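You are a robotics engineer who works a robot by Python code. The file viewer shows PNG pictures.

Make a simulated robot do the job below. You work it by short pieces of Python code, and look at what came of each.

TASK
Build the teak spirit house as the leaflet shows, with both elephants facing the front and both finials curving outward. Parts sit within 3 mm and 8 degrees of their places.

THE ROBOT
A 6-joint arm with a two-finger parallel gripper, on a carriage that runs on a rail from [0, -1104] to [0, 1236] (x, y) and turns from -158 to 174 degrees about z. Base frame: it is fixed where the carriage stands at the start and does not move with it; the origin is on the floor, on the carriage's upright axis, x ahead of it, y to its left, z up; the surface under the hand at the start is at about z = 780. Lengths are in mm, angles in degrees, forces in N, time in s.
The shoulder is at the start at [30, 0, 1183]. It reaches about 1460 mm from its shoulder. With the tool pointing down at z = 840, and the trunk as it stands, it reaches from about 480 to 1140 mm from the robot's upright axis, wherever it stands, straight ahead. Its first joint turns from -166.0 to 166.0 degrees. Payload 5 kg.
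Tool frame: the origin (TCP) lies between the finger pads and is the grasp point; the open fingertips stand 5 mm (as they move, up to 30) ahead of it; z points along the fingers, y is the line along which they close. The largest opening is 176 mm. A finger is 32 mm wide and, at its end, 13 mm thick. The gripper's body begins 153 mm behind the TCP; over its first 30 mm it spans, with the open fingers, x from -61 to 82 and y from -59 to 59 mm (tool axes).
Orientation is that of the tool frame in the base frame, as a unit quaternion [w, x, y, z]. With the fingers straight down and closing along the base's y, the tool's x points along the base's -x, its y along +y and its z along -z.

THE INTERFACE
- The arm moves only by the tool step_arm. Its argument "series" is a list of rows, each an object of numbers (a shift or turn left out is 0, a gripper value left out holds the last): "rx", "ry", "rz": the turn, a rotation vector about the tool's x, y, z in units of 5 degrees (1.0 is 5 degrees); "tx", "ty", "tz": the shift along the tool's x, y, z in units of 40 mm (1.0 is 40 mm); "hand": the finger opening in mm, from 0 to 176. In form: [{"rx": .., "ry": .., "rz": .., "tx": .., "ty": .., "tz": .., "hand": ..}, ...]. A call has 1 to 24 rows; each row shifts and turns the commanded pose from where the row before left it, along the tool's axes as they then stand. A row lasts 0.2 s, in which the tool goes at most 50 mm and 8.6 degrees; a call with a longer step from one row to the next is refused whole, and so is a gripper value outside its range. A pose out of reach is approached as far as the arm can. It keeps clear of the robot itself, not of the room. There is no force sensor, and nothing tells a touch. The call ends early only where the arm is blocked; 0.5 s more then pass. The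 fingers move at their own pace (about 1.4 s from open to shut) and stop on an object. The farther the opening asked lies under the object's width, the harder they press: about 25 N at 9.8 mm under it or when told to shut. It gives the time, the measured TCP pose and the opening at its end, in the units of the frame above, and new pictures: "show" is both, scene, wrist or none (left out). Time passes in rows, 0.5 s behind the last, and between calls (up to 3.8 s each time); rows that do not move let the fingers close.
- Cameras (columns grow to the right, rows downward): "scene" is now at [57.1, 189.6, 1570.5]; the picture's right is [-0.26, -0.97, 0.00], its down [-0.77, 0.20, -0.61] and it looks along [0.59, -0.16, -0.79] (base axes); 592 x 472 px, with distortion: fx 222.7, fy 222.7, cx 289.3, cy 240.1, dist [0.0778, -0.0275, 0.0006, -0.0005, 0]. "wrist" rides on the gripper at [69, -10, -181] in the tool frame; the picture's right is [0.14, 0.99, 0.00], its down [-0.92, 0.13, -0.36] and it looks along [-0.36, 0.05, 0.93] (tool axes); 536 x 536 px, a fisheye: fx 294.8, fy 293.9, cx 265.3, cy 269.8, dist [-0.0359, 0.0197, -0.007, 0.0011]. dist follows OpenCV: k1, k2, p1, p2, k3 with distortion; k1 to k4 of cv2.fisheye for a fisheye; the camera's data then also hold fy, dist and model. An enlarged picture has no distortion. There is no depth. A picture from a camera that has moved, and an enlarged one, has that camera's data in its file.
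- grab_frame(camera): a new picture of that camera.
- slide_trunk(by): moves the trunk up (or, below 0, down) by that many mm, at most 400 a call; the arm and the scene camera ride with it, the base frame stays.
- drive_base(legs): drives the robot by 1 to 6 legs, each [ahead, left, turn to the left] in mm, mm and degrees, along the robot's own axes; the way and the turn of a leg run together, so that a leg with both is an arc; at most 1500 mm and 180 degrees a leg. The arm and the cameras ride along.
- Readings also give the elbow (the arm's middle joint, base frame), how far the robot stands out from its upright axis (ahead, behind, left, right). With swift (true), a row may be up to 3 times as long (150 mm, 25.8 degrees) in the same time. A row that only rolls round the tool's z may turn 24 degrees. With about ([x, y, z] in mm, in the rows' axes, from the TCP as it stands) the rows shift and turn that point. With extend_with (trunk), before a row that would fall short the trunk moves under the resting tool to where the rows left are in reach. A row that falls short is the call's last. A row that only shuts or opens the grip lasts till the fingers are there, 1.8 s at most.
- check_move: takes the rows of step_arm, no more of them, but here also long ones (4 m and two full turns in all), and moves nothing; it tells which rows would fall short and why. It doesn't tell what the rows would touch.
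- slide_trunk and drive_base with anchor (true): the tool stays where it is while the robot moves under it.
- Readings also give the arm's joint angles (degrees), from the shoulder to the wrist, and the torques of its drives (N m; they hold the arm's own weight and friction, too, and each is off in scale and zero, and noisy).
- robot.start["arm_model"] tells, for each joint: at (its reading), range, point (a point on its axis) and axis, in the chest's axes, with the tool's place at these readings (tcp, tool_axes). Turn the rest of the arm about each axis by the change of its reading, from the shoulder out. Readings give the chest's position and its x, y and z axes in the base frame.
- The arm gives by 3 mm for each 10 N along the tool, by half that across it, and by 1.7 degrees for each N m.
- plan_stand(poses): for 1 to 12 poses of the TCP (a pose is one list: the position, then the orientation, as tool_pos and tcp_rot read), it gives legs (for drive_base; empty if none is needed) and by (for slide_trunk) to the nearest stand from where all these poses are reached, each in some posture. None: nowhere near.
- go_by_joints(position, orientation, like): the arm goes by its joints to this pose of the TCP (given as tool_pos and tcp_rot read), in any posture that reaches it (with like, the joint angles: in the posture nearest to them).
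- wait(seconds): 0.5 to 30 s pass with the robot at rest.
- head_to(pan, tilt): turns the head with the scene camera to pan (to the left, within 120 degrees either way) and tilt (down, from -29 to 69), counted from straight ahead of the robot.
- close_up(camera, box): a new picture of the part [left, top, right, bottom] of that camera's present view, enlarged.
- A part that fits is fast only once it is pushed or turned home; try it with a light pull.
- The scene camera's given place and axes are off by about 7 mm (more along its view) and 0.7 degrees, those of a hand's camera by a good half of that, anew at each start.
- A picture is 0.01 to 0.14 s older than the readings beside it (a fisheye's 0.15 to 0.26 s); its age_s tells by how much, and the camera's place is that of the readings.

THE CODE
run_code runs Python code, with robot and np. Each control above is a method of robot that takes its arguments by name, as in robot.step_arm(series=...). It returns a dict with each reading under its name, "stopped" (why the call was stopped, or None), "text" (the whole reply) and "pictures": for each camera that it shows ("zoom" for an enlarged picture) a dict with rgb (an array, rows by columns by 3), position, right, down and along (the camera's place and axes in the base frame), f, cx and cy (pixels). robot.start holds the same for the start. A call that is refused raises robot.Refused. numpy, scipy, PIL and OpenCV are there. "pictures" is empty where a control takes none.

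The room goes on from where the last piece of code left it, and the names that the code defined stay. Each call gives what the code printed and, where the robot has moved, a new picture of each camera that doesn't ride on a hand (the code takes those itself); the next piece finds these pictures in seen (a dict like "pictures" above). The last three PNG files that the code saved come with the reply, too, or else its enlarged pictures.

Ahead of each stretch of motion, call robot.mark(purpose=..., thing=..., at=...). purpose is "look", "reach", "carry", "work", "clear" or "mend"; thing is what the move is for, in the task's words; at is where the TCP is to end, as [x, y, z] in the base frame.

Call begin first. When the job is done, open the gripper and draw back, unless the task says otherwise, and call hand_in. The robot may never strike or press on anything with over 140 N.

Request:
begin()

```text
The code runs in /workdir/runs/start0.
time_s: 0.0
tool_pos: [754.0, -59.0, 1043.8]
tcp_rot: [0.0, -0.001, 1.0, 0.0]
gripper_width: 175.7
joint angles: [4.7, 32.6, 0.0, 107.1, 0.0, 40.3, -4.7]
joint torques: [-0.67, -69.96, -3.55, -23.32, 0.49, -0.45, -0.12]
elbow: [415.4, -33.6, 1706.3]
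trunk travel left (down, up): [-150.0, 200.0]
robot x, y, heading: [-2.5, 2.5, -0.1]
stands out: [815.0, 247.0, 1466.0, 1334.0]
chest position: [-0.7, 0.1, 1182.3]
chest axes: [[1.0, 0.0, 0.0], [0.0, 1.0, 0.0], [0.0, 0.0, 1.0]]
head pan, tilt: [-14.8, 52.4]
at 0 s; pictures: scene
```

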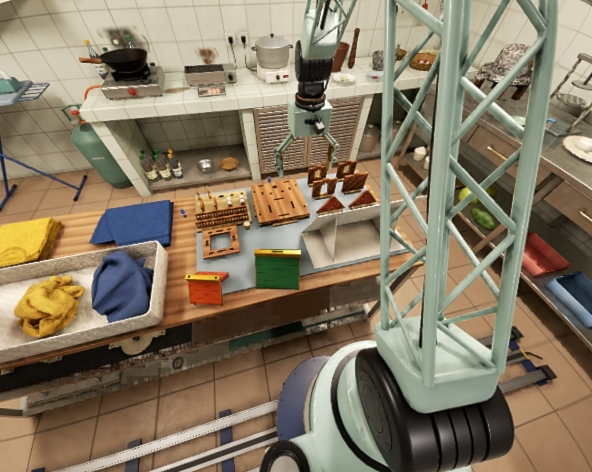

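```python
import json
print({k:(v if k!='pictures' else list(v)) for k,v in robot.start.items()})
from PIL import Image
def sv(p,n): Image.fromarray(p['rgb']).save(n)
r=robot.close_up(camera='scene',box=[170,140,410,330]); sv(r['pictures']['zoom'],'a.png')
print({k:v for k,v in r['pictures']['zoom'].items() if k!='rgb'}, r['pictures']['zoom']['rgb'].shape)
r=robot.grab_frame(camera='wrist'); sv(r['pictures']['wrist'],'b.png')
print({k:v for k,v in r['pictures']['wrist'].items() if k!='rgb'})
```

```text
{'stopped': None, 'text': 'time_s: 0.0\ntool_pos: [754.0, -59.0, 1043.8]\ntcp_rot: [0.0, -0.001, 1.0, 0.0]\ngripper_width: 175.7\njoint angles: [4.7, 32.6, 0.0, 107.1, 0.0, 40.3, -4.7]\njoint torques: [-0.67, -69.96, -3.55, -23.32, 0.49, -0.45, -0.12]\nelbow: [415.4, -33.6, 1706.3]\ntrunk travel left (down, up): [-150.0, 200.0]\nrobot x, y, heading: [-2.5, 2.5, -0.1]\nstands out: [815.0, 247.0, 1466.0, 1334.0]\nchest position: [-0.7, 0.1, 1182.3]\nchest axes: [[1.0, 0.0, 0.0], [0.0, 1.0, 0.0], [0.0, 0.0, 1.0]]\nhead pan, tilt: [-14.8, 52.4]', 'time_s': 0.0, 'tool_pos': [754.0, -59.0, 1043.8], 'tcp_rot': [0.0, -0.001, 1.0, 0.0], 'gripper_width': 175.7, 'joint angles': [4.7, 32.6, 0.0, 107.1, 0.0, 40.3, -4.7], 'joint torques': [-0.67, -69.96, -3.55, -23.32, 0.49, -0.45, -0.12], 'elbow': [415.4, -33.6, 1706.3], 'trunk travel left (down, up)': [-150.0, 200.0], 'robot x, y, heading': [-2.5, 2.5, -0.1], 'stands out': [815.0, 247.0, 1466.0, 1334.0], 'chest position': [-0.7, 0.1, 1182.3], 'chest axes': [[1.0, 0.0, 0.0], [0.0, 1.0, 0.0], [0.0, 0.0, 1.0]], 'head pan, tilt': [-14.8, 52.4], 'pictures': ['scene', 'wrist'], 'arm_model': {'at': [4.72, 32.6, 0.0, 107.06, 0.0, 40.34, -4.73], 'range': [[-164.0, 164.0], [-84.0, 118.0], [0.0, 0.0], [2.0, 147.0], [-164.0, 164.0], [-115.0, 115.0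], [-172.0, 172.0]], 'point': [[30.0, 0.0, -178.0], [30.0, 0.0, 0.0], [134.7, -8.6, 164.2], [416.6, -31.9, 523.0], [547.9, -42.8, 437.4], [754.2, -59.9, 193.6], [754.2, -59.9, 123.6]], 'axis': [[0.0, 0.0, -1.0], [0.0824, 0.9966, 0.0], [0.0, 0.0, 0.0], [0.0824, 0.9966, 0.0], [0.6451, -0.0533, -0.7622], [0.0823, 0.9966, 0.0], [-0.0001, 0.0, -1.0]], 'slides': [False, False, False, False, False, False, False], 'tcp': [754.2, -59.9, -139.4], 'tool_axes': [[-1.0, -0.0001, 0.0001], [-0.0001, 1.0, 0.0], [-0.0001, 0.0, -1.0]]}}
{'position': array([  57.1,  189.6, 1570.5]), 'right': array([-0.2554, -0.9668,  0.    ]), 'down': array([-0.7656,  0.2022, -0.6107]), 'along': array([ 0.5905, -0.156 , -0.7918]), 'f': 560.1, 'cx': 294.0, 'cy': 250.5, 'age_s': 0.027} (476, 592, 3)
{'position': array([ 685.7,  -67.9, 1224.8]), 'right': array([-1.372e-01,  9.905e-01, -5.000e-04]), 'down': array([0.9234, 0.1281, 0.3617]), 'along': array([ 0.3584,  0.0492, -0.9322]), 'f': 294.8, 'cx': 265.3, 'cy': 269.8, 'fy': 293.9, 'dist': array([-0.0359,  0.0197, -0.007 ,  0.0011]), 'model': 'fisheye', 'age_s': 0.219}
at 0 s; pictures: a.png, b.png
```

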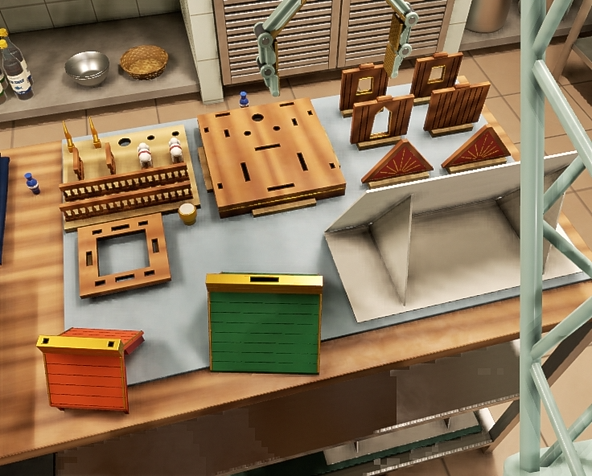

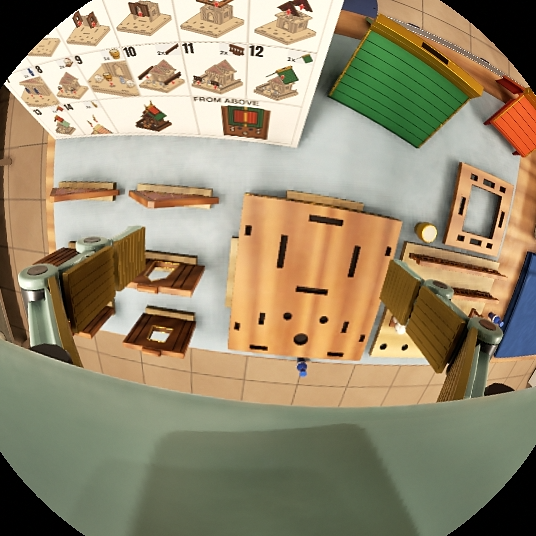

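```python
def zoom(cam,box,n=None):
    r=robot.close_up(camera=cam,box=[int(b) for b in box]); p=r['pictures']['zoom']
    if n: sv(p,n)
    return p
p=zoom('wrist',[0,0,350,160],'a.png');print(p['rgb'].shape)
p=zoom('wrist',[10,0,180,145],'b.png')
p=zoom('wrist',[160,0,340,150],'c.png')
```

```text
(536, 536, 3)
at 0 s; pictures: a.png, b.png, c.png
```

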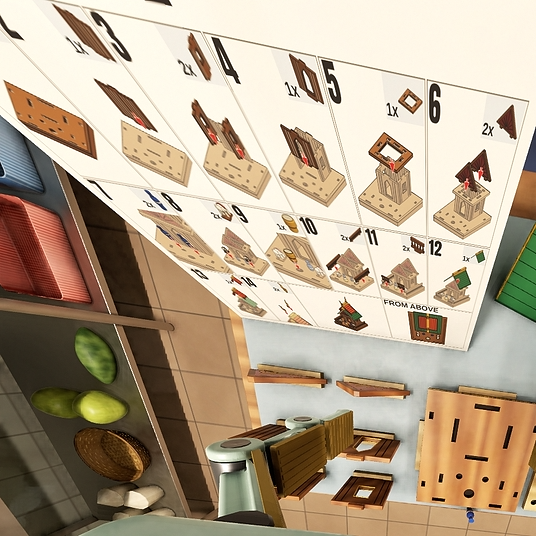

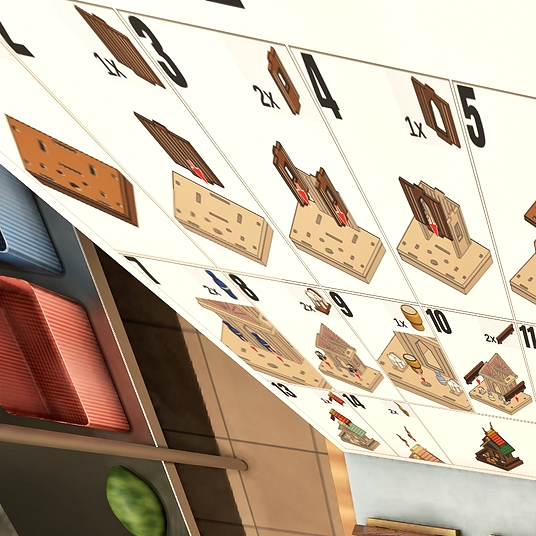

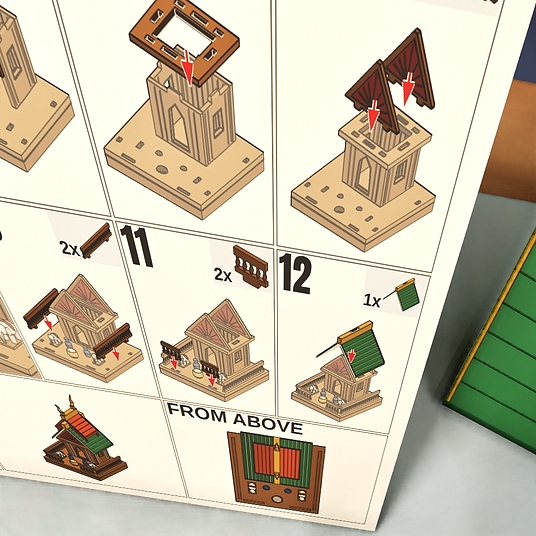

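```python
import cv2
from scipy.spatial.transform import Rotation as Rot
from PIL import ImageDraw
np.set_printoptions(precision=2,suppress=True,linewidth=160)
def camR(p): return np.array([p['right'],p['down'],p['along']],float)  # rows
def proj(p,P):
    P=np.atleast_2d(np.array(P,float)); c=(P-np.array(p['position']))@camR(p).T
    fx=p['f']; fy=p.get('fy',fx)
    if p.get('model')=='fisheye':
        r=np.hypot(c[:,0],c[:,1]); th=np.arctan2(r,c[:,2]); k=p['dist']
        td=th*(1+k[0]*th**2+k[1]*th**4+k[2]*th**6+k[3]*th**8); s=td/np.maximum(r,1e-9)
        return np.c_[p['cx']+fx*c[:,0]*s,p['cy']+fy*c[:,1]*s]
    x=c[:,0]/c[:,2]; y=c[:,1]/c[:,2]
    if 'dist' in p and p['dist'] is not None and np.any(p['dist']):
        k1,k2,p1,p2,k3=p['dist']; r2=x*x+y*y; m=1+k1*r2+k2*r2**2+k3*r2**3
        x,y=x*m+2*p1*x*y+p2*(r2+2*x*x), y*m+p1*(r2+2*y*y)+2*p2*x*y
    return np.c_[p['cx']+fx*x,p['cy']+fy*y]
def ray(p,uv):
    uv=np.atleast_2d(np.array(uv,float)); fx=p['f']; fy=p.get('fy',fx)
    K=np.array([[fx,0,p['cx']],[0,fy,p['cy']],[0,0,1]])
    if p.get('model')=='fisheye':
        x=(uv[:,0]-p['cx'])/fx; y=(uv[:,1]-p['cy'])/fy; td=np.hypot(x,y); th=td.copy(); k=p['dist']
        for i in range(20): th=td/(1+k[0]*th**2+k[1]*th**4+k[2]*th**6+k[3]*th**8)
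        s=np.sin(th)/np.maximum(td,1e-9); d=np.c_[x*s,y*s,np.cos(th)]
    elif 'dist' in p and p['dist'] is not None and np.any(p['dist']):
        n=cv2.undistortPoints(uv.reshape(-1,1,2),K,np.array(p['dist'],float)).reshape(-1,2); d=np.c_[n,np.ones(len(n))]
    else:
        d=np.c_[(uv[:,0]-p['cx'])/fx,(uv[:,1]-p['cy'])/fy,np.ones(len(uv))]
    d=d@camR(p); return d/np.linalg.norm(d,axis=1)[:,None]
def onz(p,uv,z):
    d=ray(p,uv); o=np.array(p['position']); t=(z-o[2])/d[:,2]; return o+d*t[:,None]
def onplane(p,uv,P0,n):
    d=ray(p,uv); o=np.array(p['position']); n=np.array(n,float); t=((np.array(P0)-o)@n)/(d@n); return o+d*t[:,None]
def tri(obs):
    A=np.zeros((3,3)); b=np.zeros(3); L=[]
    for p,uv in obs:
        d=ray(p,uv)[0]; o=np.array(p['position']); M=np.eye(3)-np.outer(d,d); A+=M; b+=M@o; L.append((M,o))
    X=np.linalg.solve(A,b); return X,[round(float(np.linalg.norm(M@(X-o))),2) for M,o in L]
S0=robot.grab_frame(camera='scene')['pictures']['scene']; W0=robot.grab_frame(camera='wrist')['pictures']['wrist']
print({k:v for k,v in S0.items() if k!='rgb'})
zA=zoom('wrist',[170,0,340,150])
print({k:v for k,v in zA.items() if k!='rgb'})
zB=zoom('scene',[295,185,405,280],'a.png')
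zC=zoom('wrist',[230,70,330,170],'b.png')
zD=zoom('wrist',[0,60,100,160],'c.png')
```

```text
{'position': array([  57.1,  189.6, 1570.5]), 'right': array([-0.26, -0.97,  0.  ]), 'down': array([-0.77,  0.2 , -0.61]), 'along': array([ 0.59, -0.16, -0.79]), 'f': 222.7, 'cx': 289.3, 'cy': 240.1, 'fy': 222.7, 'dist': array([ 0.08, -0.03,  0.  , -0.  ,  0.  ]), 'model': 'radial', 'age_s': 0.027}
{'position': array([ 685.7,  -67.9, 1224.8]), 'right': array([-0.14,  0.99, -0.  ]), 'down': array([0.92, 0.13, 0.36]), 'along': array([ 0.36,  0.05, -0.93]), 'f': 526.2, 'cx': 299.5, 'cy': 764.5, 'age_s': 0.219}
at 0 s; pictures: a.png, b.png, c.png
```

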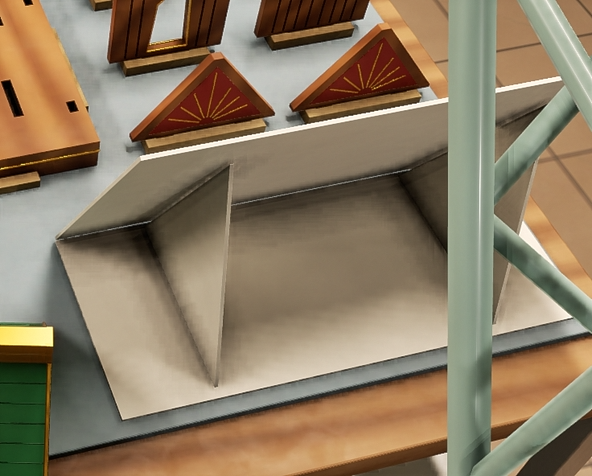

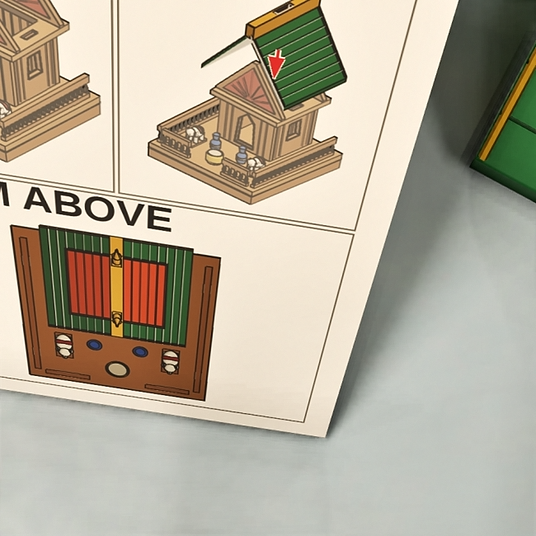

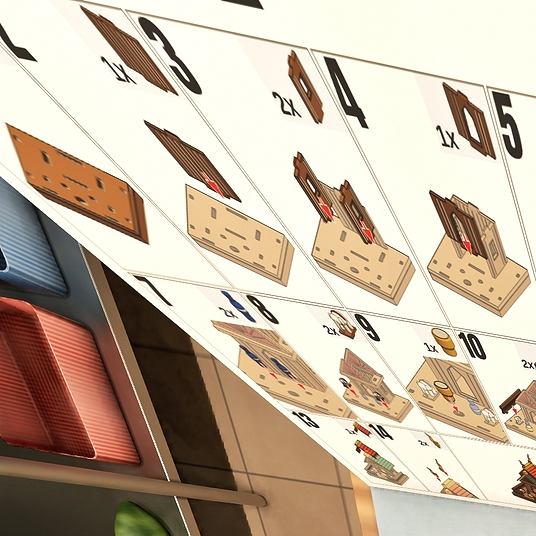

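```python
print(onz(zC,[[326,436]],782), onz(zD,[[371,487]],782))
print(onz(zB,[[57,240],[122,419]],782))
print(tri([(zC,[326,436]),(zB,[57,240])]))
zE=zoom('wrist',[0,0,350,160])
# right edge line direction
print(ray(zE,[[469,351],[528,100],[247,318],[0,104],[536,60]]))
for u in [[140,156],[560,78]]:
    print(onplane(zB,[u],[600,0,0],[1,0,0]))
```

```text
[[657.66 -24.55 782.  ]] [[ 659.91 -449.15  782.  ]]
[[670.92 -30.45 782.  ]
 [477.69 -27.33 782.  ]]
(array([658.66, -26.08, 797.73]), [0.02, 0.02])
[[-0.06  0.11 -0.99]
 [-0.62  0.12 -0.77]
 [-0.05 -0.64 -0.76]
 [-0.3  -0.79 -0.53]
 [-0.66  0.12 -0.74]]
[[600.   -67.   953.94]]
[[ 600.   -427.63  948.77]]
at 0 s; pictures: 013_zoom.png
```

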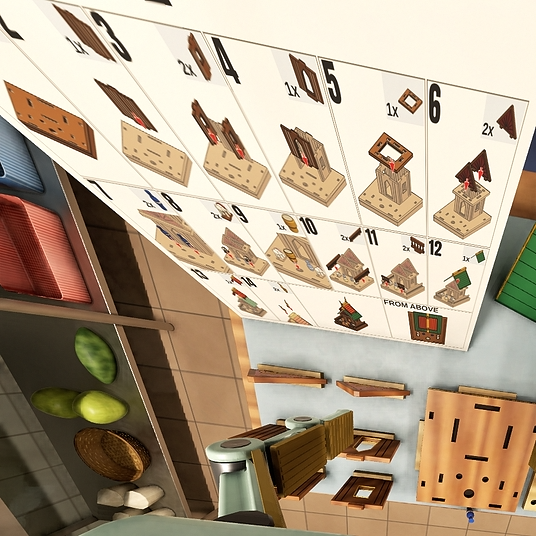

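```python
def warp(p,O,ex,ey,W,H,s):
    u,v=np.meshgrid(np.arange(W),np.arange(H))
    P=np.array(O,float)+u.reshape(-1,1)*np.array(ex,float)/s+v.reshape(-1,1)*np.array(ey,float)/s
    uv=proj(p,P).astype(np.float32); h,w=p['rgb'].shape[:2]
    c=(P-np.array(p['position']))@np.array(p['along'])
    im=cv2.remap(p['rgb'],uv[:,0].reshape(H,W),uv[:,1].reshape(H,W),cv2.INTER_CUBIC)
    m=np.minimum(np.minimum(uv[:,0],w-1-uv[:,0]),np.minimum(uv[:,1],h-1-uv[:,1])); m[c<=0]=-1
    return im,m.reshape(H,W)
def mosaic(ps,O,ex,ey,W,H,s):
    out=np.zeros((H,W,3),np.uint8); best=np.zeros((H,W))
    for p in ps:
        im,m=warp(p,O,ex,ey,W,H,s); sc=np.where(m>1,p['f']*(1+0.001*np.minimum(m,100)),0); k=sc>best; out[k]=im[k]; best[k]=sc[k]
    return out
LZ=[]
for x in range(0,300,45):
    for y in (0,30,60):
        LZ.append(zoom('wrist',[x,y,x+80,y+80]))
print([round(p['f']) for p in LZ])
ey=np.array([146,0,-262.]);ey/=np.linalg.norm(ey)
O=np.array([659,-455,790])-ey*310
im=mosaic(LZ+[zE],O,[0,1,0],ey,440*4,320*4,4)
Image.fromarray(im).save('leaf.png')
```

```text
[436, 381, 340, 354, 346, 744, 308, 749, 933, 697, 886, 1081, 803, 1004, 1202, 878, 1084, 1286, 804, 1005, 1203]
at 0 s; pictures: leaf.png
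```

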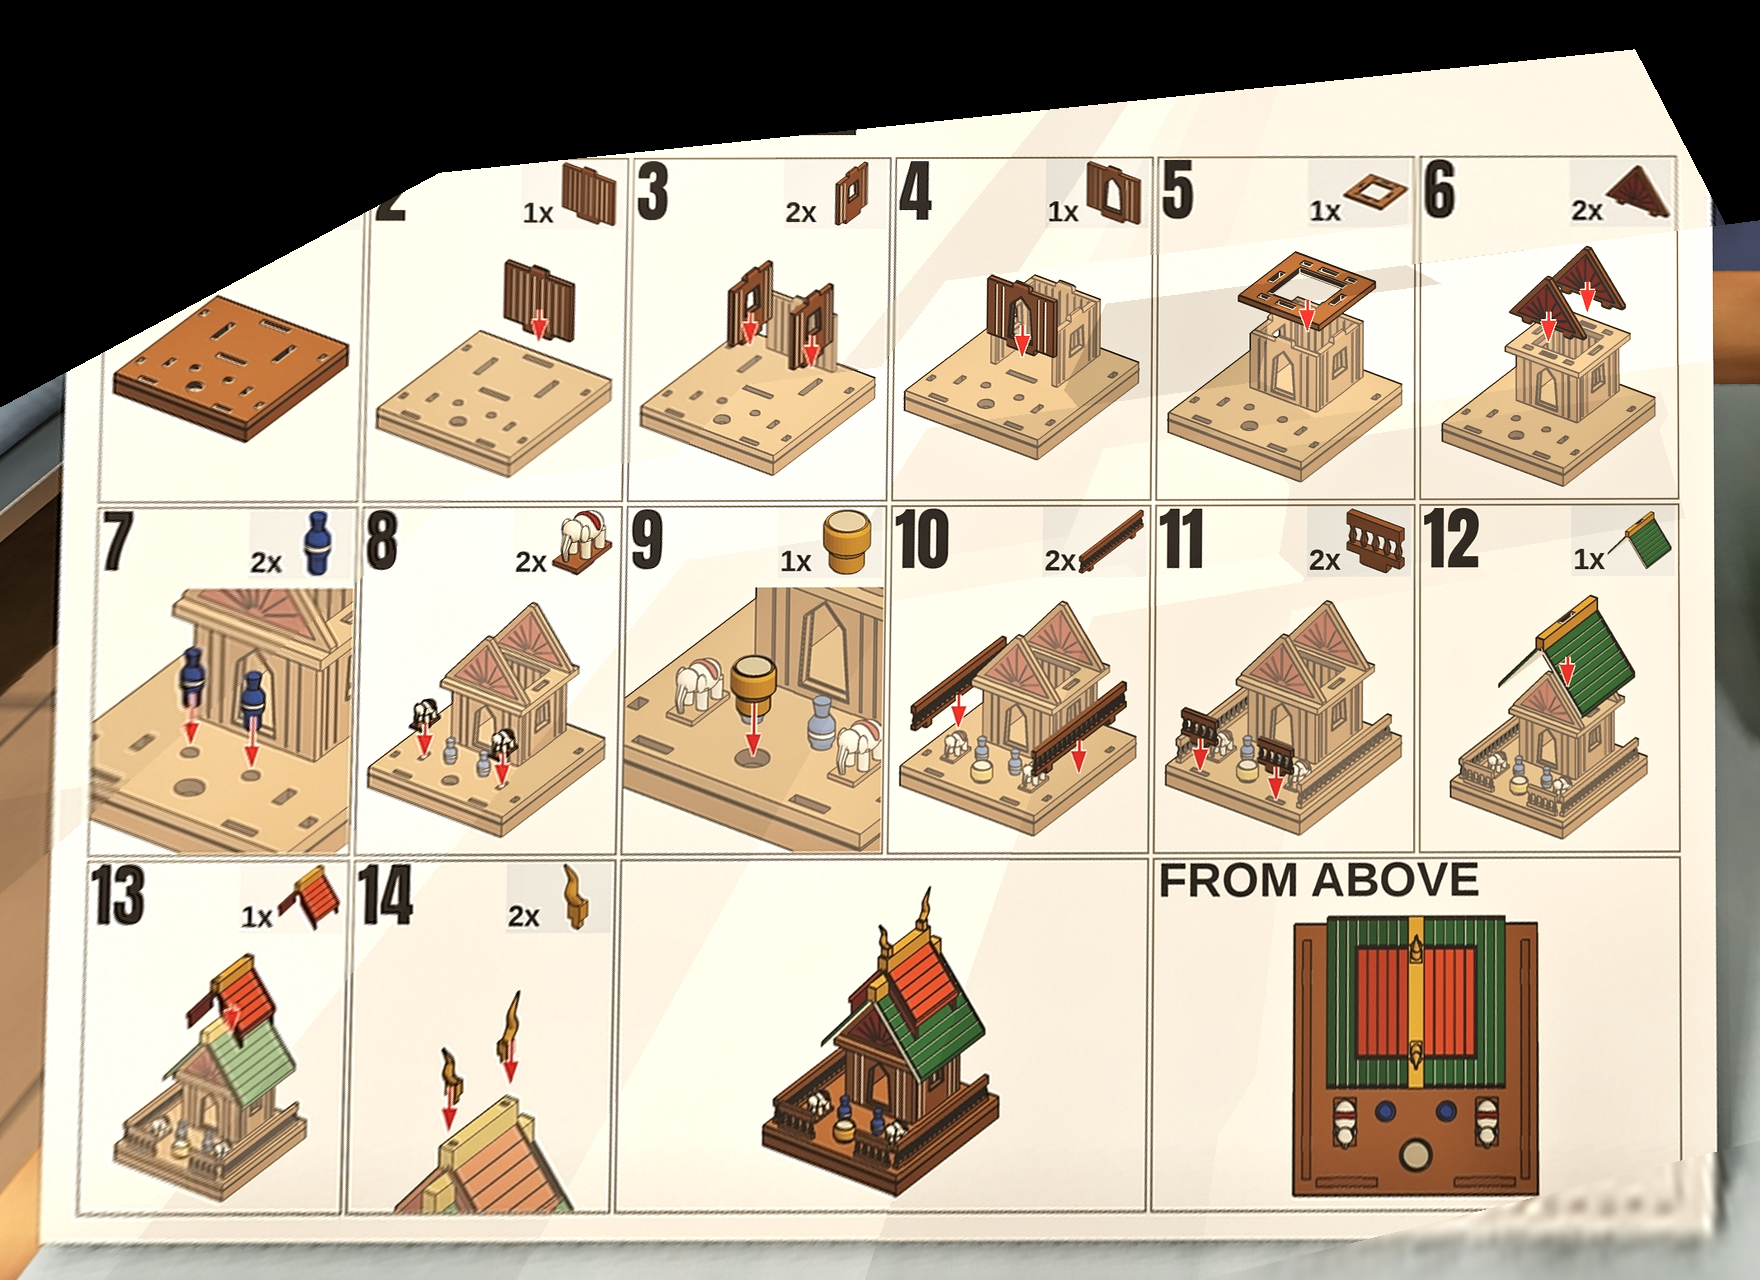

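```python
z1=zoom('scene',[175,180,265,250],'a.png')
z2=zoom('scene',[240,165,330,237],'b.png')
z3=zoom('scene',[298,150,388,222],'c.png')
print(z1['f'],z2['f'],z3['f'])
```

```text
1496.6 1469.9 1486.1
at 0 s; pictures: a.png, b.png, c.png
```

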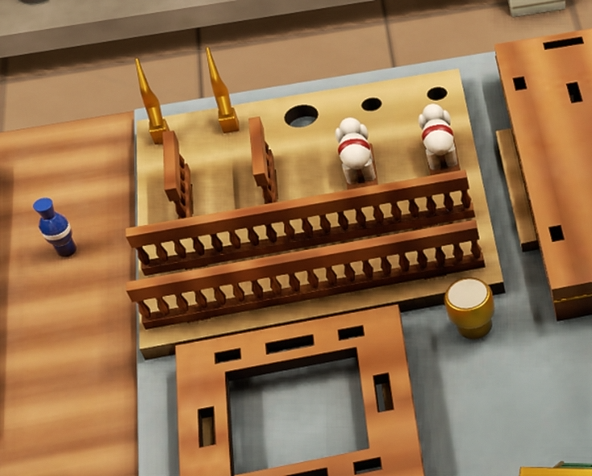

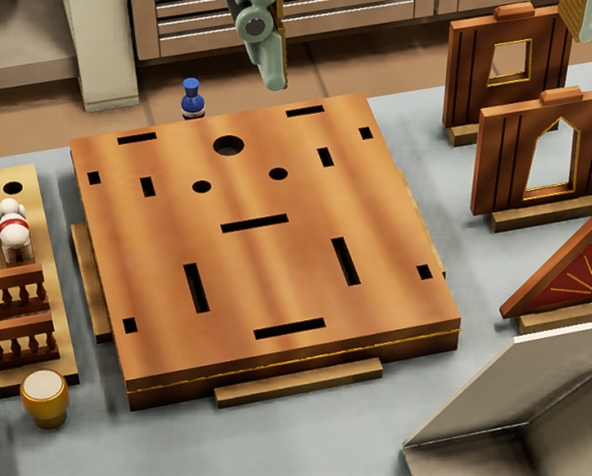

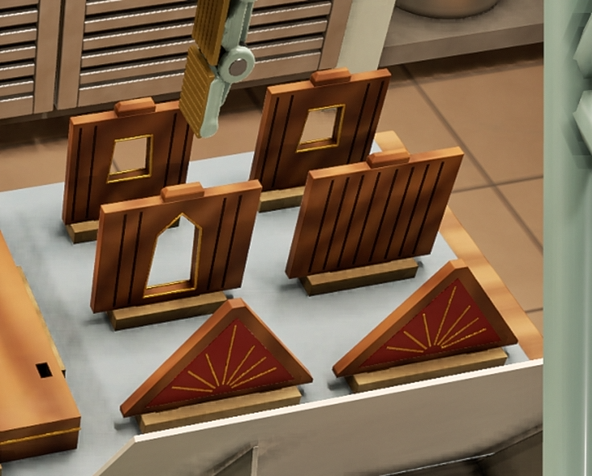

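```python
w1=zoom('wrist',[220,180,410,385],'a.png')
w2=zoom('wrist',[40,170,230,370],'b.png')
w3=zoom('wrist',[360,150,530,370],'c.png')
print(w1['f'],w2['f'],w3['f'])
```

```text
661.7 576.4 451.3
at 0 s; pictures: a.png, b.png, c.png
```

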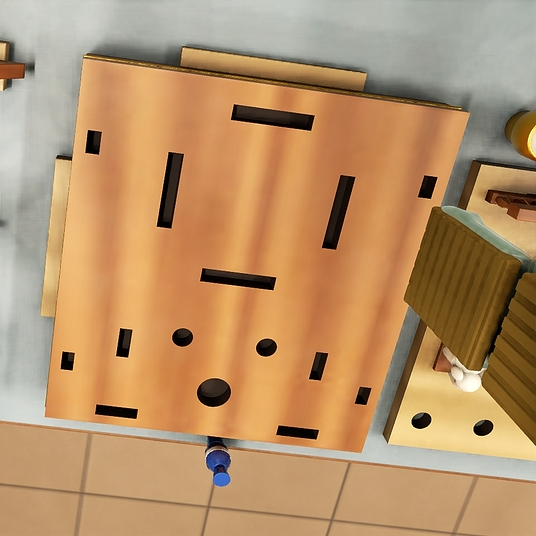

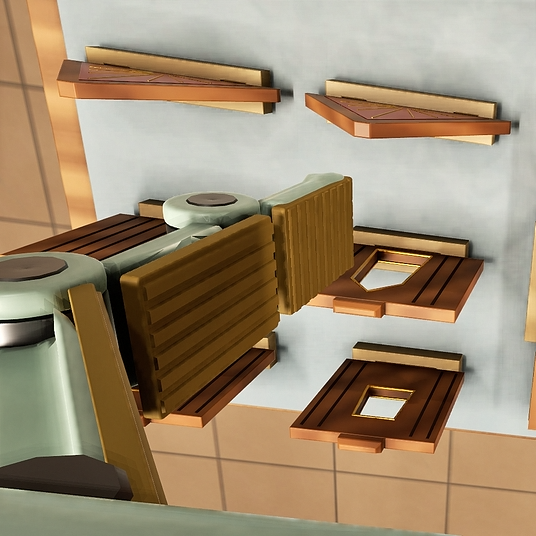

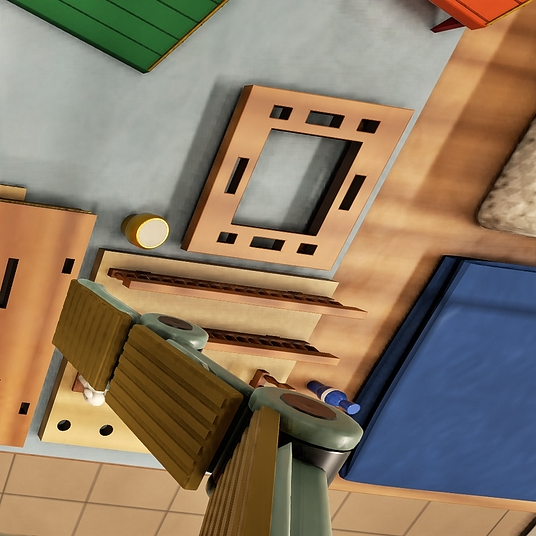

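```python
pairs={'FL':([70,139],[361,452]),'FR':([365,93],[46,416]),'NR':([460,320],[83,56]),'NL':([126,381],[469,112]),
'pot hole':([228,145],[214,392]),'vaseL':([201,186],[266,347]),'vaseR':([278,174],[182,337]),'back':([290,328],[272,117]),'front':([254,223],[238,279]),'vase top':([190,82],[221,478])}
for k,(a,b) in pairs.items(): print(k,tri([(z2,a),(w1,b)]))
print('door tab',tri([(z3,[182,186]),(w2,[357,312])]))
print('win tab',tri([(z3,[135,101]),(w2,[360,448])]))
print('gable apex',tri([(z3,[234,301]),(w2,[362,130])]))
print('gable apex2',tri([(z3,[456,262]),(w2,[65,88])]))
print('pot',tri([(z1,[468,294]),(w3,[152,233])]))
print('vase2',tri([(z1,[43,205]),(w3,[354,409])]))
print('frame',tri([(z1,[176,346]),(w3,[331,270])]),tri([(z1,[399,306]),(w3,[187,251])]))
```

```text
FL (array([987.39, 144.75, 834.93]), [4.01, 4.01])
FR (array([975.61, -86.98, 845.49]), [0.62, 0.62])
NR (array([733.81, -88.8 , 829.84]), [1.15, 1.15])
NL (array([736.06, 146.35, 828.09]), [3.01, 3.01])
pot hole (array([948.28,  28.2 , 837.16]), [3.13, 3.13])
vaseL (array([909.46,  57.48, 834.8 ]), [3.4, 3.4])
vaseR (array([908.03,  -1.23, 835.96]), [2.46, 2.46])
back (array([754.09,  27.97, 831.35]), [2.12, 2.12])
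front (array([861.33,  28.28, 834.13]), [2.57, 2.57])
vase top (array([1010.96,   43.5 ,  851.52]), [4.42, 4.42])
door tab (array([ 850.68, -192.63,  919.27]), [1.49, 1.49])
win tab (array([ 937.46, -186.83,  932.36]), [1.42, 1.42])
gable apex (array([ 748.02, -194.92,  900.4 ]), [0.71, 0.71])
gable apex2 (array([ 748.71, -358.54,  896.75]), [2.16, 2.16])
pot (array([745.28, 200.8 , 829.21]), [3.56, 3.56])
vase2 (array([894.82, 472.88, 834.4 ]), [4.82, 4.82])
frame (array([758.79, 392.17, 816.71]), [4.42, 4.42]) (array([758.86, 247.72, 816.23]), [3.03, 3.03])
at 0 s; pictures: none, as the robot has not moved
```

```python
g1=zoom('scene',[262,80,362,185],'a.png')
z4=zoom('scene',[175,235,315,315],'b.png')
w4=zoom('wrist',[320,0,536,180],'c.png')
```

```text
at 0 s; pictures: a.png, b.png, c.png
```

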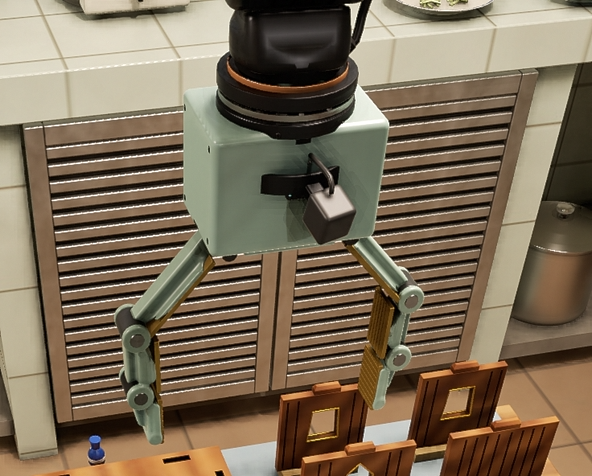

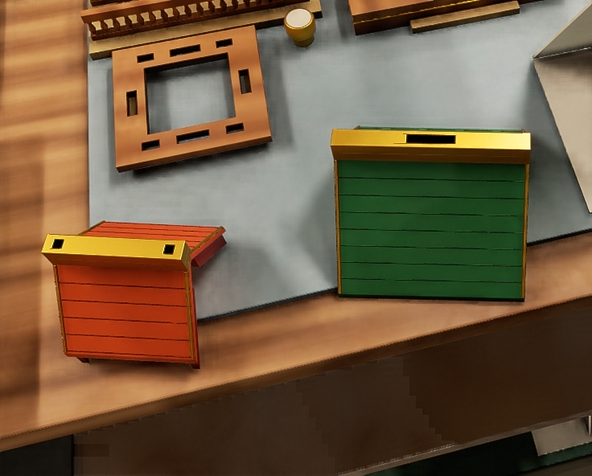

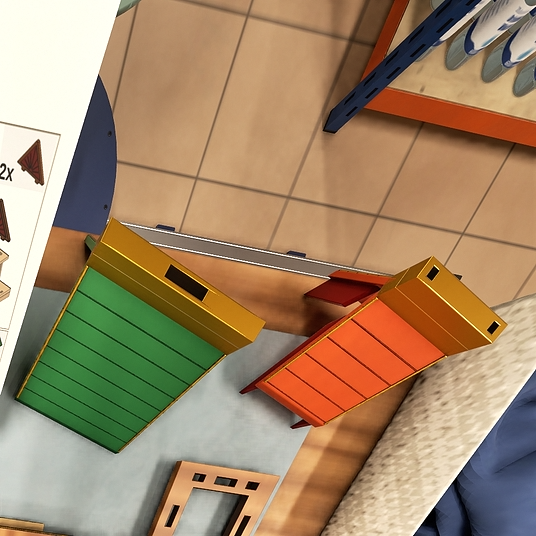

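```python
import pickle,os,time
def tiles(cam,full,pts,size=None,maxn=12):
    # zoom tiles that cover the 3D points pts, seen in picture full
    h,w=full['rgb'].shape[:2]; size=size or (100 if cam=='wrist' else 99)
    sy=size*h/w
    uv=proj(full,pts); ok=(uv[:,0]>2)&(uv[:,0]<w-2)&(uv[:,1]>2)&(uv[:,1]<h-2); uv=uv[ok]
    if len(uv)==0: return []
    lo=uv.min(0)-6; hi=uv.max(0)+6; out=[]
    nx=max(1,int(np.ceil((hi[0]-lo[0]-size)/(size*.75)))+1); ny=max(1,int(np.ceil((hi[1]-lo[1]-sy)/(sy*.75)))+1)
    xs=np.linspace(lo[0]+size/2,hi[0]-size/2,nx) if nx>1 else [(lo[0]+hi[0])/2]
    ys=np.linspace(lo[1]+sy/2,hi[1]-sy/2,ny) if ny>1 else [(lo[1]+hi[1])/2]
    for x in xs:
        for y in ys:
            x0=int(np.clip(x-size/2,0,w-size)); y0=int(np.clip(y-sy/2,0,h-sy))
            if not np.any((uv[:,0]>x0-5)&(uv[:,0]<x0+size+5)&(uv[:,1]>y0-5)&(uv[:,1]<y0+sy+5)): continue
            out.append(zoom(cam,[x0,y0,x0+size,y0+int(sy)]))
    return out
def grid(x0,x1,y0,y1,zs,n=8):
    return np.array([[x,y,z] for x in np.linspace(x0,x1,n) for y in np.linspace(y0,y1,n) for z in np.atleast_1d(zs)])
def top(ps,x0,x1,y0,y1,z,s):
    # picture: up = +x, right = -y
    return mosaic(ps,[x1,y1,z],[0,-1,0],[-1,0,0],int((y1-y0)*s),int((x1-x0)*s),s)
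t=time.time()
V0w=tiles('wrist',W0,grid(720,1010,-100,160,825)); print(len(V0w),time.time()-t,[round(p['f']) for p in V0w])
V0s=tiles('scene',S0,grid(720,1010,-100,160,825)); print(len(V0s))
Image.fromarray(top(V0w,710,1030,-120,180,825,3)).save('a.png')
Image.fromarray(top(V0s,710,1030,-120,180,825,3)).save('b.png')
```

```text
9 9.779402732849121 [1504, 1541, 1482, 1451, 1489, 1428, 1275, 1328, 1255]
1
at 0 s; pictures: a.png, b.png
```

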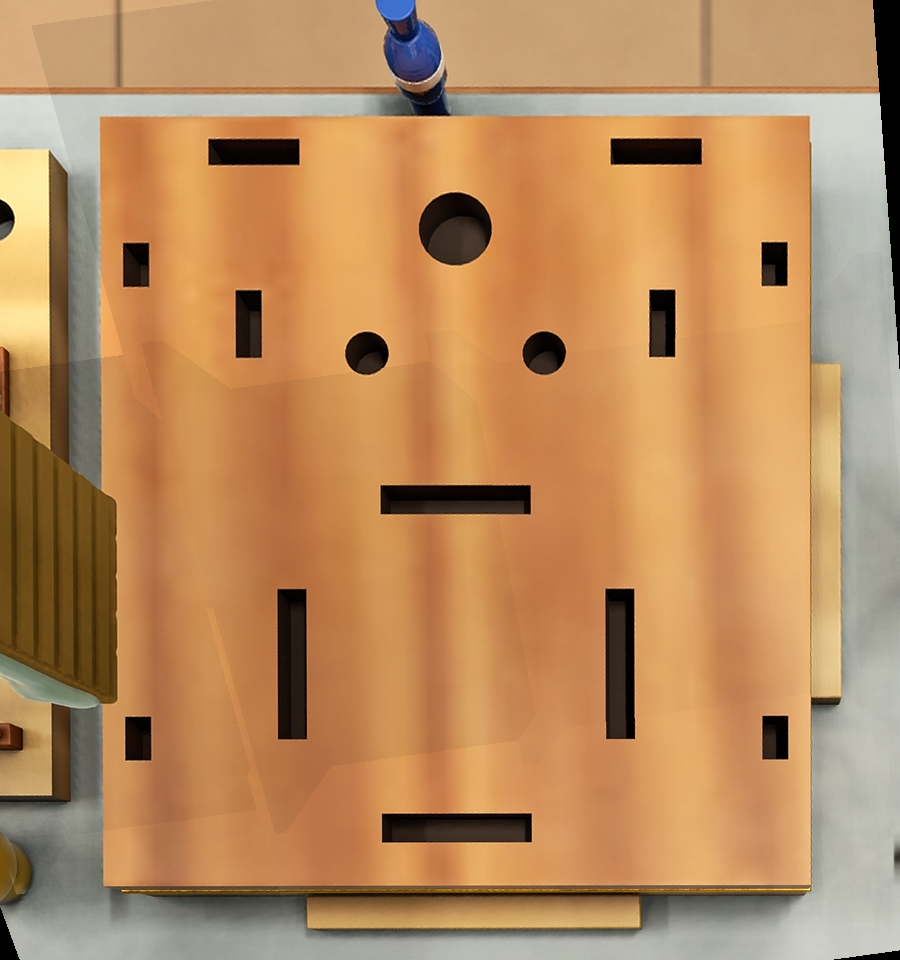

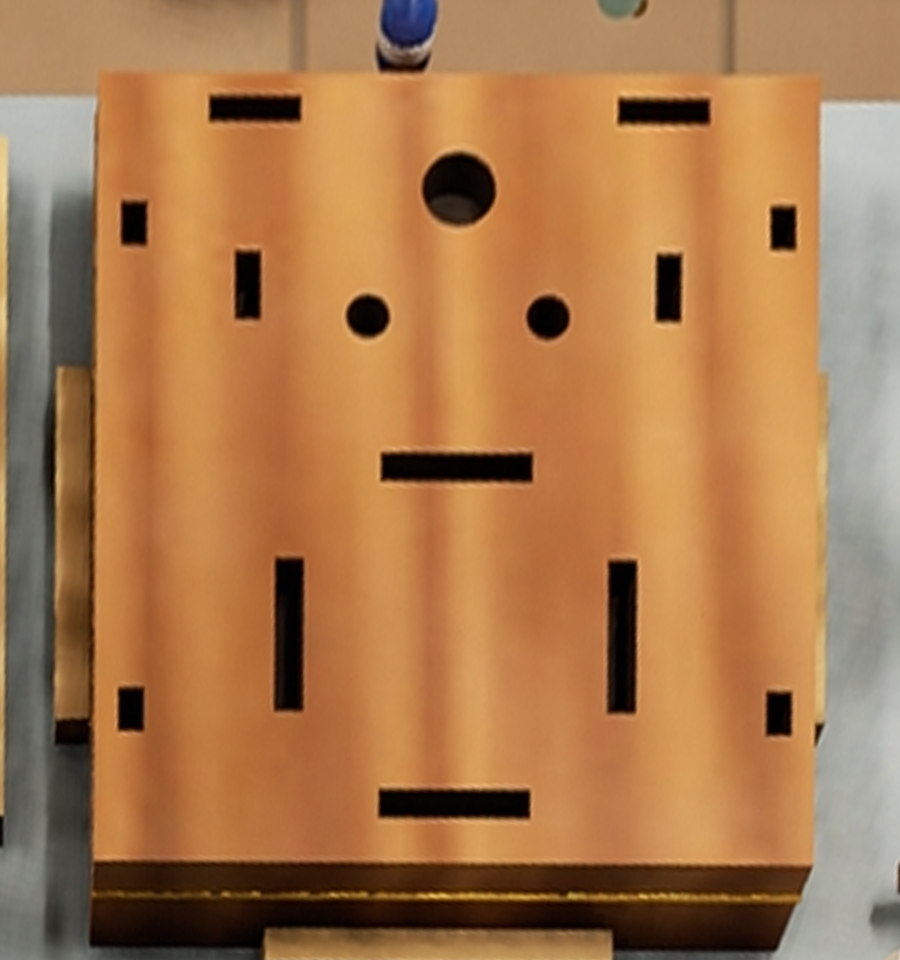

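```python
R0=np.diag([-1.,1,-1])
def RZ(a): return Rot.from_euler('z',a,degrees=True).as_matrix()
def Ryaw(a): return RZ(a)@R0
def q2R(q): return Rot.from_quat([q[1],q[2],q[3],q[0]]).as_matrix()
# nominal camera in tool frame, from the start readings
Rt=q2R(robot.start['tcp_rot']); 
print('cam in tool',Rt.T@(W0['position']-np.array(robot.start['tool_pos'])), np.round(camR(W0)@Rt,4).tolist())
CMD={'p':np.array([754.0,-59.5,1043.4]),'R':R0.copy(),'hand':176}
def dense(wps,start,blend=25):
    # wps: list of (pos,R,speed mm/row); corners are rounded
    P=[np.array(start[0],float)]+[np.array(w[0],float) for w in wps]; Rs=[start[1]]+[w[1] for w in wps]; V=[None]+[w[2] for w in wps]
    pts=[];rots=[];vs=[];seg=[]
    L=[np.linalg.norm(P[i+1]-P[i]) for i in range(len(wps))]
    N=200
    for i in range(len(wps)):
        rv=Rot.from_matrix(Rs[i].T@Rs[i+1]).as_rotvec()
        for t in np.arange(0 if i==0 else 1,N+1)/N:
            pts.append(P[i]+t*(P[i+1]-P[i])); rots.append(Rs[i]@Rot.from_rotvec(rv*t).as_matrix()); vs.append(V[i+1]); seg.append(i)
    pts=np.array(pts)
    for i in range(1,len(wps)):
        b=wps[i-1][3] if len(wps[i-1])>3 else blend
        if b<=0 or L[i-1]<1e-6 or L[i]<1e-6: continue
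        a0=min(b,L[i-1]*.5); a1=min(b,L[i]*.5); k0=int(N*a0/L[i-1]); k1=int(N*a1/L[i])
        if k0<1 or k1<1: continue
        A=pts[i*N-k0].copy(); B=pts[i*N+k1].copy()
        for k in range(-k0,k1+1):
            t=.5+.5*(k/k0 if k<0 else k/k1); pts[i*N+k]=(1-t)**2*A+2*t*(1-t)*P[i]+t*t*B
    return pts,rots,np.array(vs,float),np.array(seg)
def plan(wps,start=None,acc=16.,wmax=8.2):
    start=start or (CMD['p'],CMD['R'])
    pts,rots,vs,seg=dense(wps,start)
    d=np.linalg.norm(np.diff(pts,axis=0),axis=1); a=np.array([np.degrees(Rot.from_matrix(rots[i].T@rots[i+1]).magnitude()) for i in range(len(d))])
    s=np.maximum(np.maximum(d,a*48/wmax),1e-9)   # length in mm-equivalents
    vlim=np.minimum(48,vs[1:]*s/np.maximum(d,1e-9)); v=np.r_[0,np.minimum(vlim[:-1],vlim[1:]),0]
    for i in range(len(s)): v[i+1]=min(v[i+1],np.sqrt(v[i]**2+2*acc*s[i]))
    for i in range(len(s)-1,-1,-1): v[i]=min(v[i],np.sqrt(v[i+1]**2+2*acc*s[i]))
    T=np.r_[0,np.cumsum(2*s/np.maximum(v[:-1]+v[1:],1e-6))]; n=max(1,int(np.ceil(T[-1]-0.05)))
    out=[]
    for k in range(1,n+1):
        f=np.interp(T[-1]*k/n,T,np.arange(len(T))); i=min(int(f),len(T)-2); u=f-i
        R=rots[i]@Rot.from_rotvec(Rot.from_matrix(rots[i].T@rots[i+1]).as_rotvec()*u).as_matrix()
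        out.append((pts[i]*(1-u)+pts[i+1]*u,R,int(seg[i+1])))
    return out
def torows(pl,start=None):
    p,R=start or (CMD['p'],CMD['R']); rows=[]
    for q,Q,_ in pl:
        t=R.T@(q-p)/40; r=np.degrees(Rot.from_matrix(R.T@Q).as_rotvec())/5
        rows.append(dict(tx=float(t[0]),ty=float(t[1]),tz=float(t[2]),rx=float(r[0]),ry=float(r[1]),rz=float(r[2]))); p,R=q,Q
    return rows
LOG=[]; LAST={}
def report(r):
    global LAST
    LAST=r; LOG.append((r['time_s'],CMD['p'].copy(),CMD['R'].copy(),{k:v for k,v in r.items() if k not in('pictures','text')}))
    e=np.degrees(Rot.from_matrix(q2R(r['tcp_rot'])@CMD['R'].T).as_rotvec())
    print('t',r['time_s'],'pos',r['tool_pos'],'dpos',np.array(r['tool_pos'])-CMD['p'],'drot',e,'w',r['gripper_width'],'tq',r['joint torques'],'STOP '+str(r['stopped']) if r['stopped'] else '')
def move(wps,hand=None,handseg=0,hold=0,acc=16.):
    pl=plan(wps,acc=acc); rows=torows(pl)
    if hand is not None:
        k=[i for i,x in enumerate(pl) if x[2]>=handseg][0]; rows[k]['hand']=float(hand); CMD['hand']=hand
    for i in range(hold): rows.append(dict(tx=0.)); pl.append(pl[-1])
    for i in range(0,len(rows),24):
        r=robot.step_arm(series=rows[i:i+24]); j=min(i+24,len(rows))-1
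        CMD['p'],CMD['R']=pl[j][0].copy(),pl[j][1].copy(); report(r)
        if r['stopped']: print(r['text']); raise RuntimeError('stopped')
    return r
def grip(w):
    r=robot.step_arm(series=[{'hand':float(w)}]); CMD['hand']=w; report(r); return r
pl=plan([([850,-357,1000],Ryaw(-90),48)]); print(len(pl))
print(robot.check_move(series=torows(pl))['text'])
```

```text
cam in tool [  68.32   -8.76 -181.  ] [[0.1352, 0.9908, 0.0005], [-0.9237, 0.1263, -0.3617], [-0.3585, 0.0485, 0.9322]]
14
every row is in reach
at 0 s; pictures: scene
```

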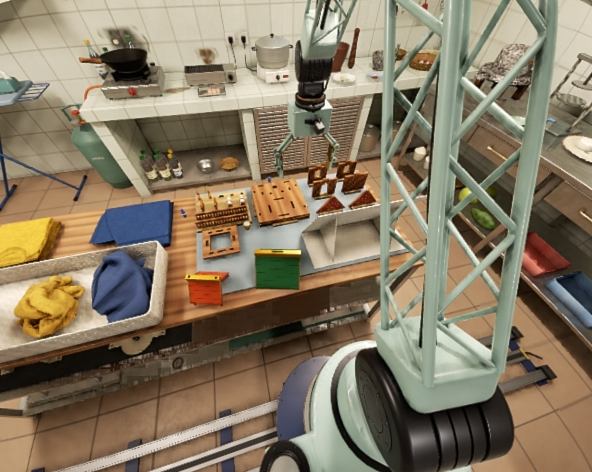

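```python
VIEWS=[]
def addview(name,cam,full,ts,rd=None):
    v=dict(name=name,cam=cam,full=full,tiles=ts,cmd=(CMD['p'].copy(),CMD['R'].copy()),rd=rd); VIEWS.append(v); return v
T0w=V0w+tiles('wrist',W0,grid(730,960,-430,-120,[800,925]))+tiles('wrist',W0,grid(600,1000,180,480,[800,830]))+tiles('wrist',W0,grid(480,640,20,440,[800,920]))
T0s=V0s+tiles('scene',S0,grid(730,960,-430,-120,[800,925]))+tiles('scene',S0,grid(600,1000,180,480,[800,830]))+tiles('scene',S0,grid(480,640,20,440,[800,920]))
print(len(T0w),len(T0s))
v0w=addview('start','wrist',W0,T0w,robot.start); v0s=addview('start','scene',S0,T0s,robot.start)
from scipy import ndimage as ndi
def blobs(ps,x0,x1,y0,y1,z,s=6,thr=.5):
    im=top(ps,x0,x1,y0,y1,z,s).astype(float); g=im[...,0]
    bg=ndi.maximum_filter(ndi.gaussian_filter(g,2),size=int(16*s)); m=(g<thr*bg)&(im.sum(2)>0)|((im.sum(2)==0)&(bg>50))
    lab,n=ndi.label(m); out=[]
    for i,sl in enumerate(ndi.find_objects(lab)):
        mm=ndi.binary_fill_holes(lab[sl]==i+1); A=mm.sum()/s/s
        if A<40 or A>900: continue
        r,c=np.nonzero(mm); r=r+sl[0].start; c=c+sl[1].start
        out.append((x1-r.mean()/s,y1-c.mean()/s,np.sqrt(12*r.var()+1)/s,np.sqrt(12*c.var()+1)/s,A))
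    return np.array(out)
print(blobs(V0w,725,1000,-100,160,820))
```

```text
33 8
[[997.7   42.31   4.7   22.86 107.  ]
 [983.34 -38.27   8.69  30.65 266.11]
 [983.17  97.6    8.75  30.65 268.33]
 [957.24  29.6   21.21  21.25 471.86]
 [945.41 -78.15  14.68   8.62 126.56]
 [945.07 137.32  14.7    8.75 128.56]
 [925.35 -40.27  22.56   8.65 195.14]
 [925.1   99.35  22.67   8.66 196.25]
 [915.31  -0.4   12.57  12.59 165.69]
 [915.23  59.41  12.48  12.63 164.92]
 [908.22 153.31  11.87   6.72  59.17]
 [827.43 148.31  64.2    9.07 492.53]
 [865.85  29.53   9.66  50.55 487.72]
 [810.29  84.65  50.57   9.69 490.17]
 [810.41 -26.03  50.67   9.68 490.19]
 [796.73 -94.7    4.75   8.86  40.25]
 [781.77 153.46  30.38   8.29 195.89]
 [785.58 -78.42  14.66   8.66 127.06]
 [785.24 136.58  14.67   8.67 127.17]
 [755.06  29.04   9.67  50.43 487.61]]
at 0 s; pictures: 084_zoom.png, 085_zoom.png, 086_zoom.png
```

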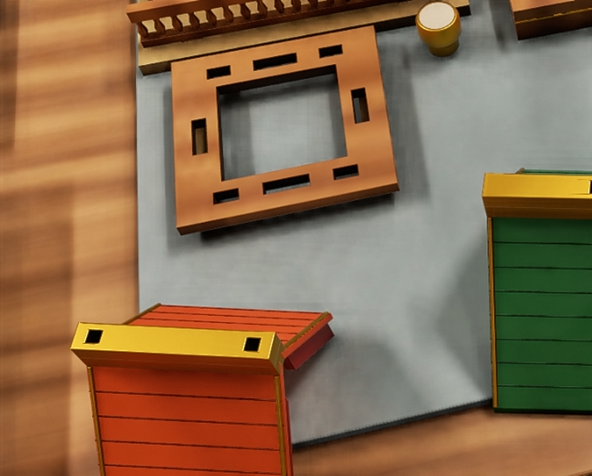

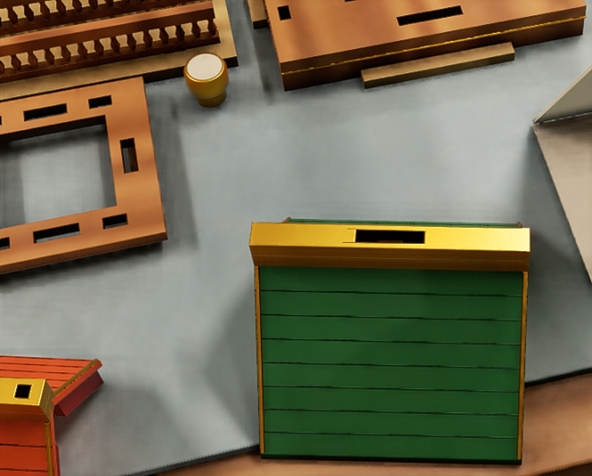

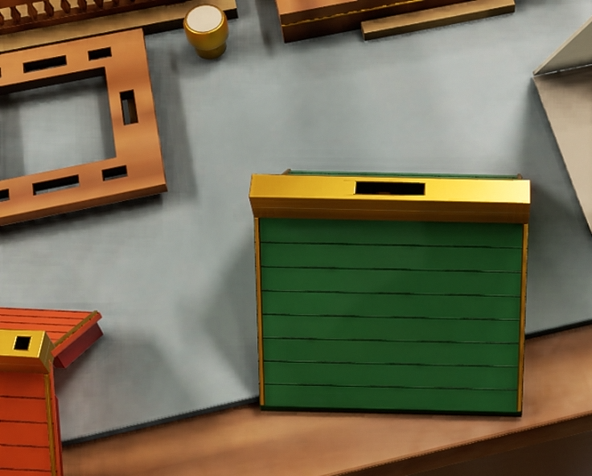

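```python
def snap(name,regions=(),scene=()):
    W=robot.grab_frame(camera='wrist')['pictures']['wrist']; ts=[]
    for g in regions: ts+=tiles('wrist',W,g)
    v=addview(name,'wrist',W,ts,LAST); s=None
    if len(scene):
        S=robot.grab_frame(camera='scene')['pictures']['scene']; ts=[]
        for g in scene: ts+=tiles('scene',S,g)
        s=addview(name,'scene',S,ts,LAST)
    return v,s
def toolpts(x0,x1,y0,y1,z0,z1,n=4):
    g=grid(x0,x1,y0,y1,np.linspace(z0,z1,n),n); return g@CMD['R'].T+CMD['p']
GB=grid(740,995,-90,150,820); GW=grid(730,960,-430,-120,[800,925])
robot.mark(purpose='reach',thing='back wall',at=[850,-357,925])
move([([785,-150,1044],Ryaw(42),48)],hand=40)
v1,s1=snap('p1',[GB,GW,toolpts(-20,20,-45,45,-60,30)],[toolpts(-20,20,-60,60,-160,30)])
sv(v1['full'],'a.png'); sv(s1['tiles'][0],'b.png')
print(LAST['text'])
```

```text
t 2.3 pos [785.6, -149.5, 1043.2] dpos [ 0.6  0.5 -0.8] drot [-0.07 -0.15  0.2 ] w 39.6 tq [0.34, -73.44, -3.79, -25.28, 0.37, -0.5, -0.03] 
time_s: 2.3
tool_pos: [785.6, -149.5, 1043.2]
tcp_rot: [0.001, -0.36, 0.933, -0.001]
gripper_width: 39.6
joint angles: [11.2, 35.4, 0.0, 101.1, 0.0, 43.4, -53.3]
joint torques: [0.34, -73.44, -3.79, -25.28, 0.37, -0.5, -0.03]
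elbow: [435.6, -81.9, 1688.8]
joints allow a turn about the tool's z of: [220.0, -120.0]
trunk travel left (down, up): [-150.0, 200.0]
robot x, y, heading: [-2.5, 2.5, -0.1]
stands out: [854.0, 247.0, 1466.0, 1334.0]
chest position: [-0.6, 0.2, 1182.3]
chest axes: [[1.0, 0.0, 0.0], [0.0, 1.0, -0.0001], [0.0, 0.0001, 1.0]]
head pan, tilt: [-14.8, 52.4]
at 2 s; pictures: scene, a.png, b.png
```

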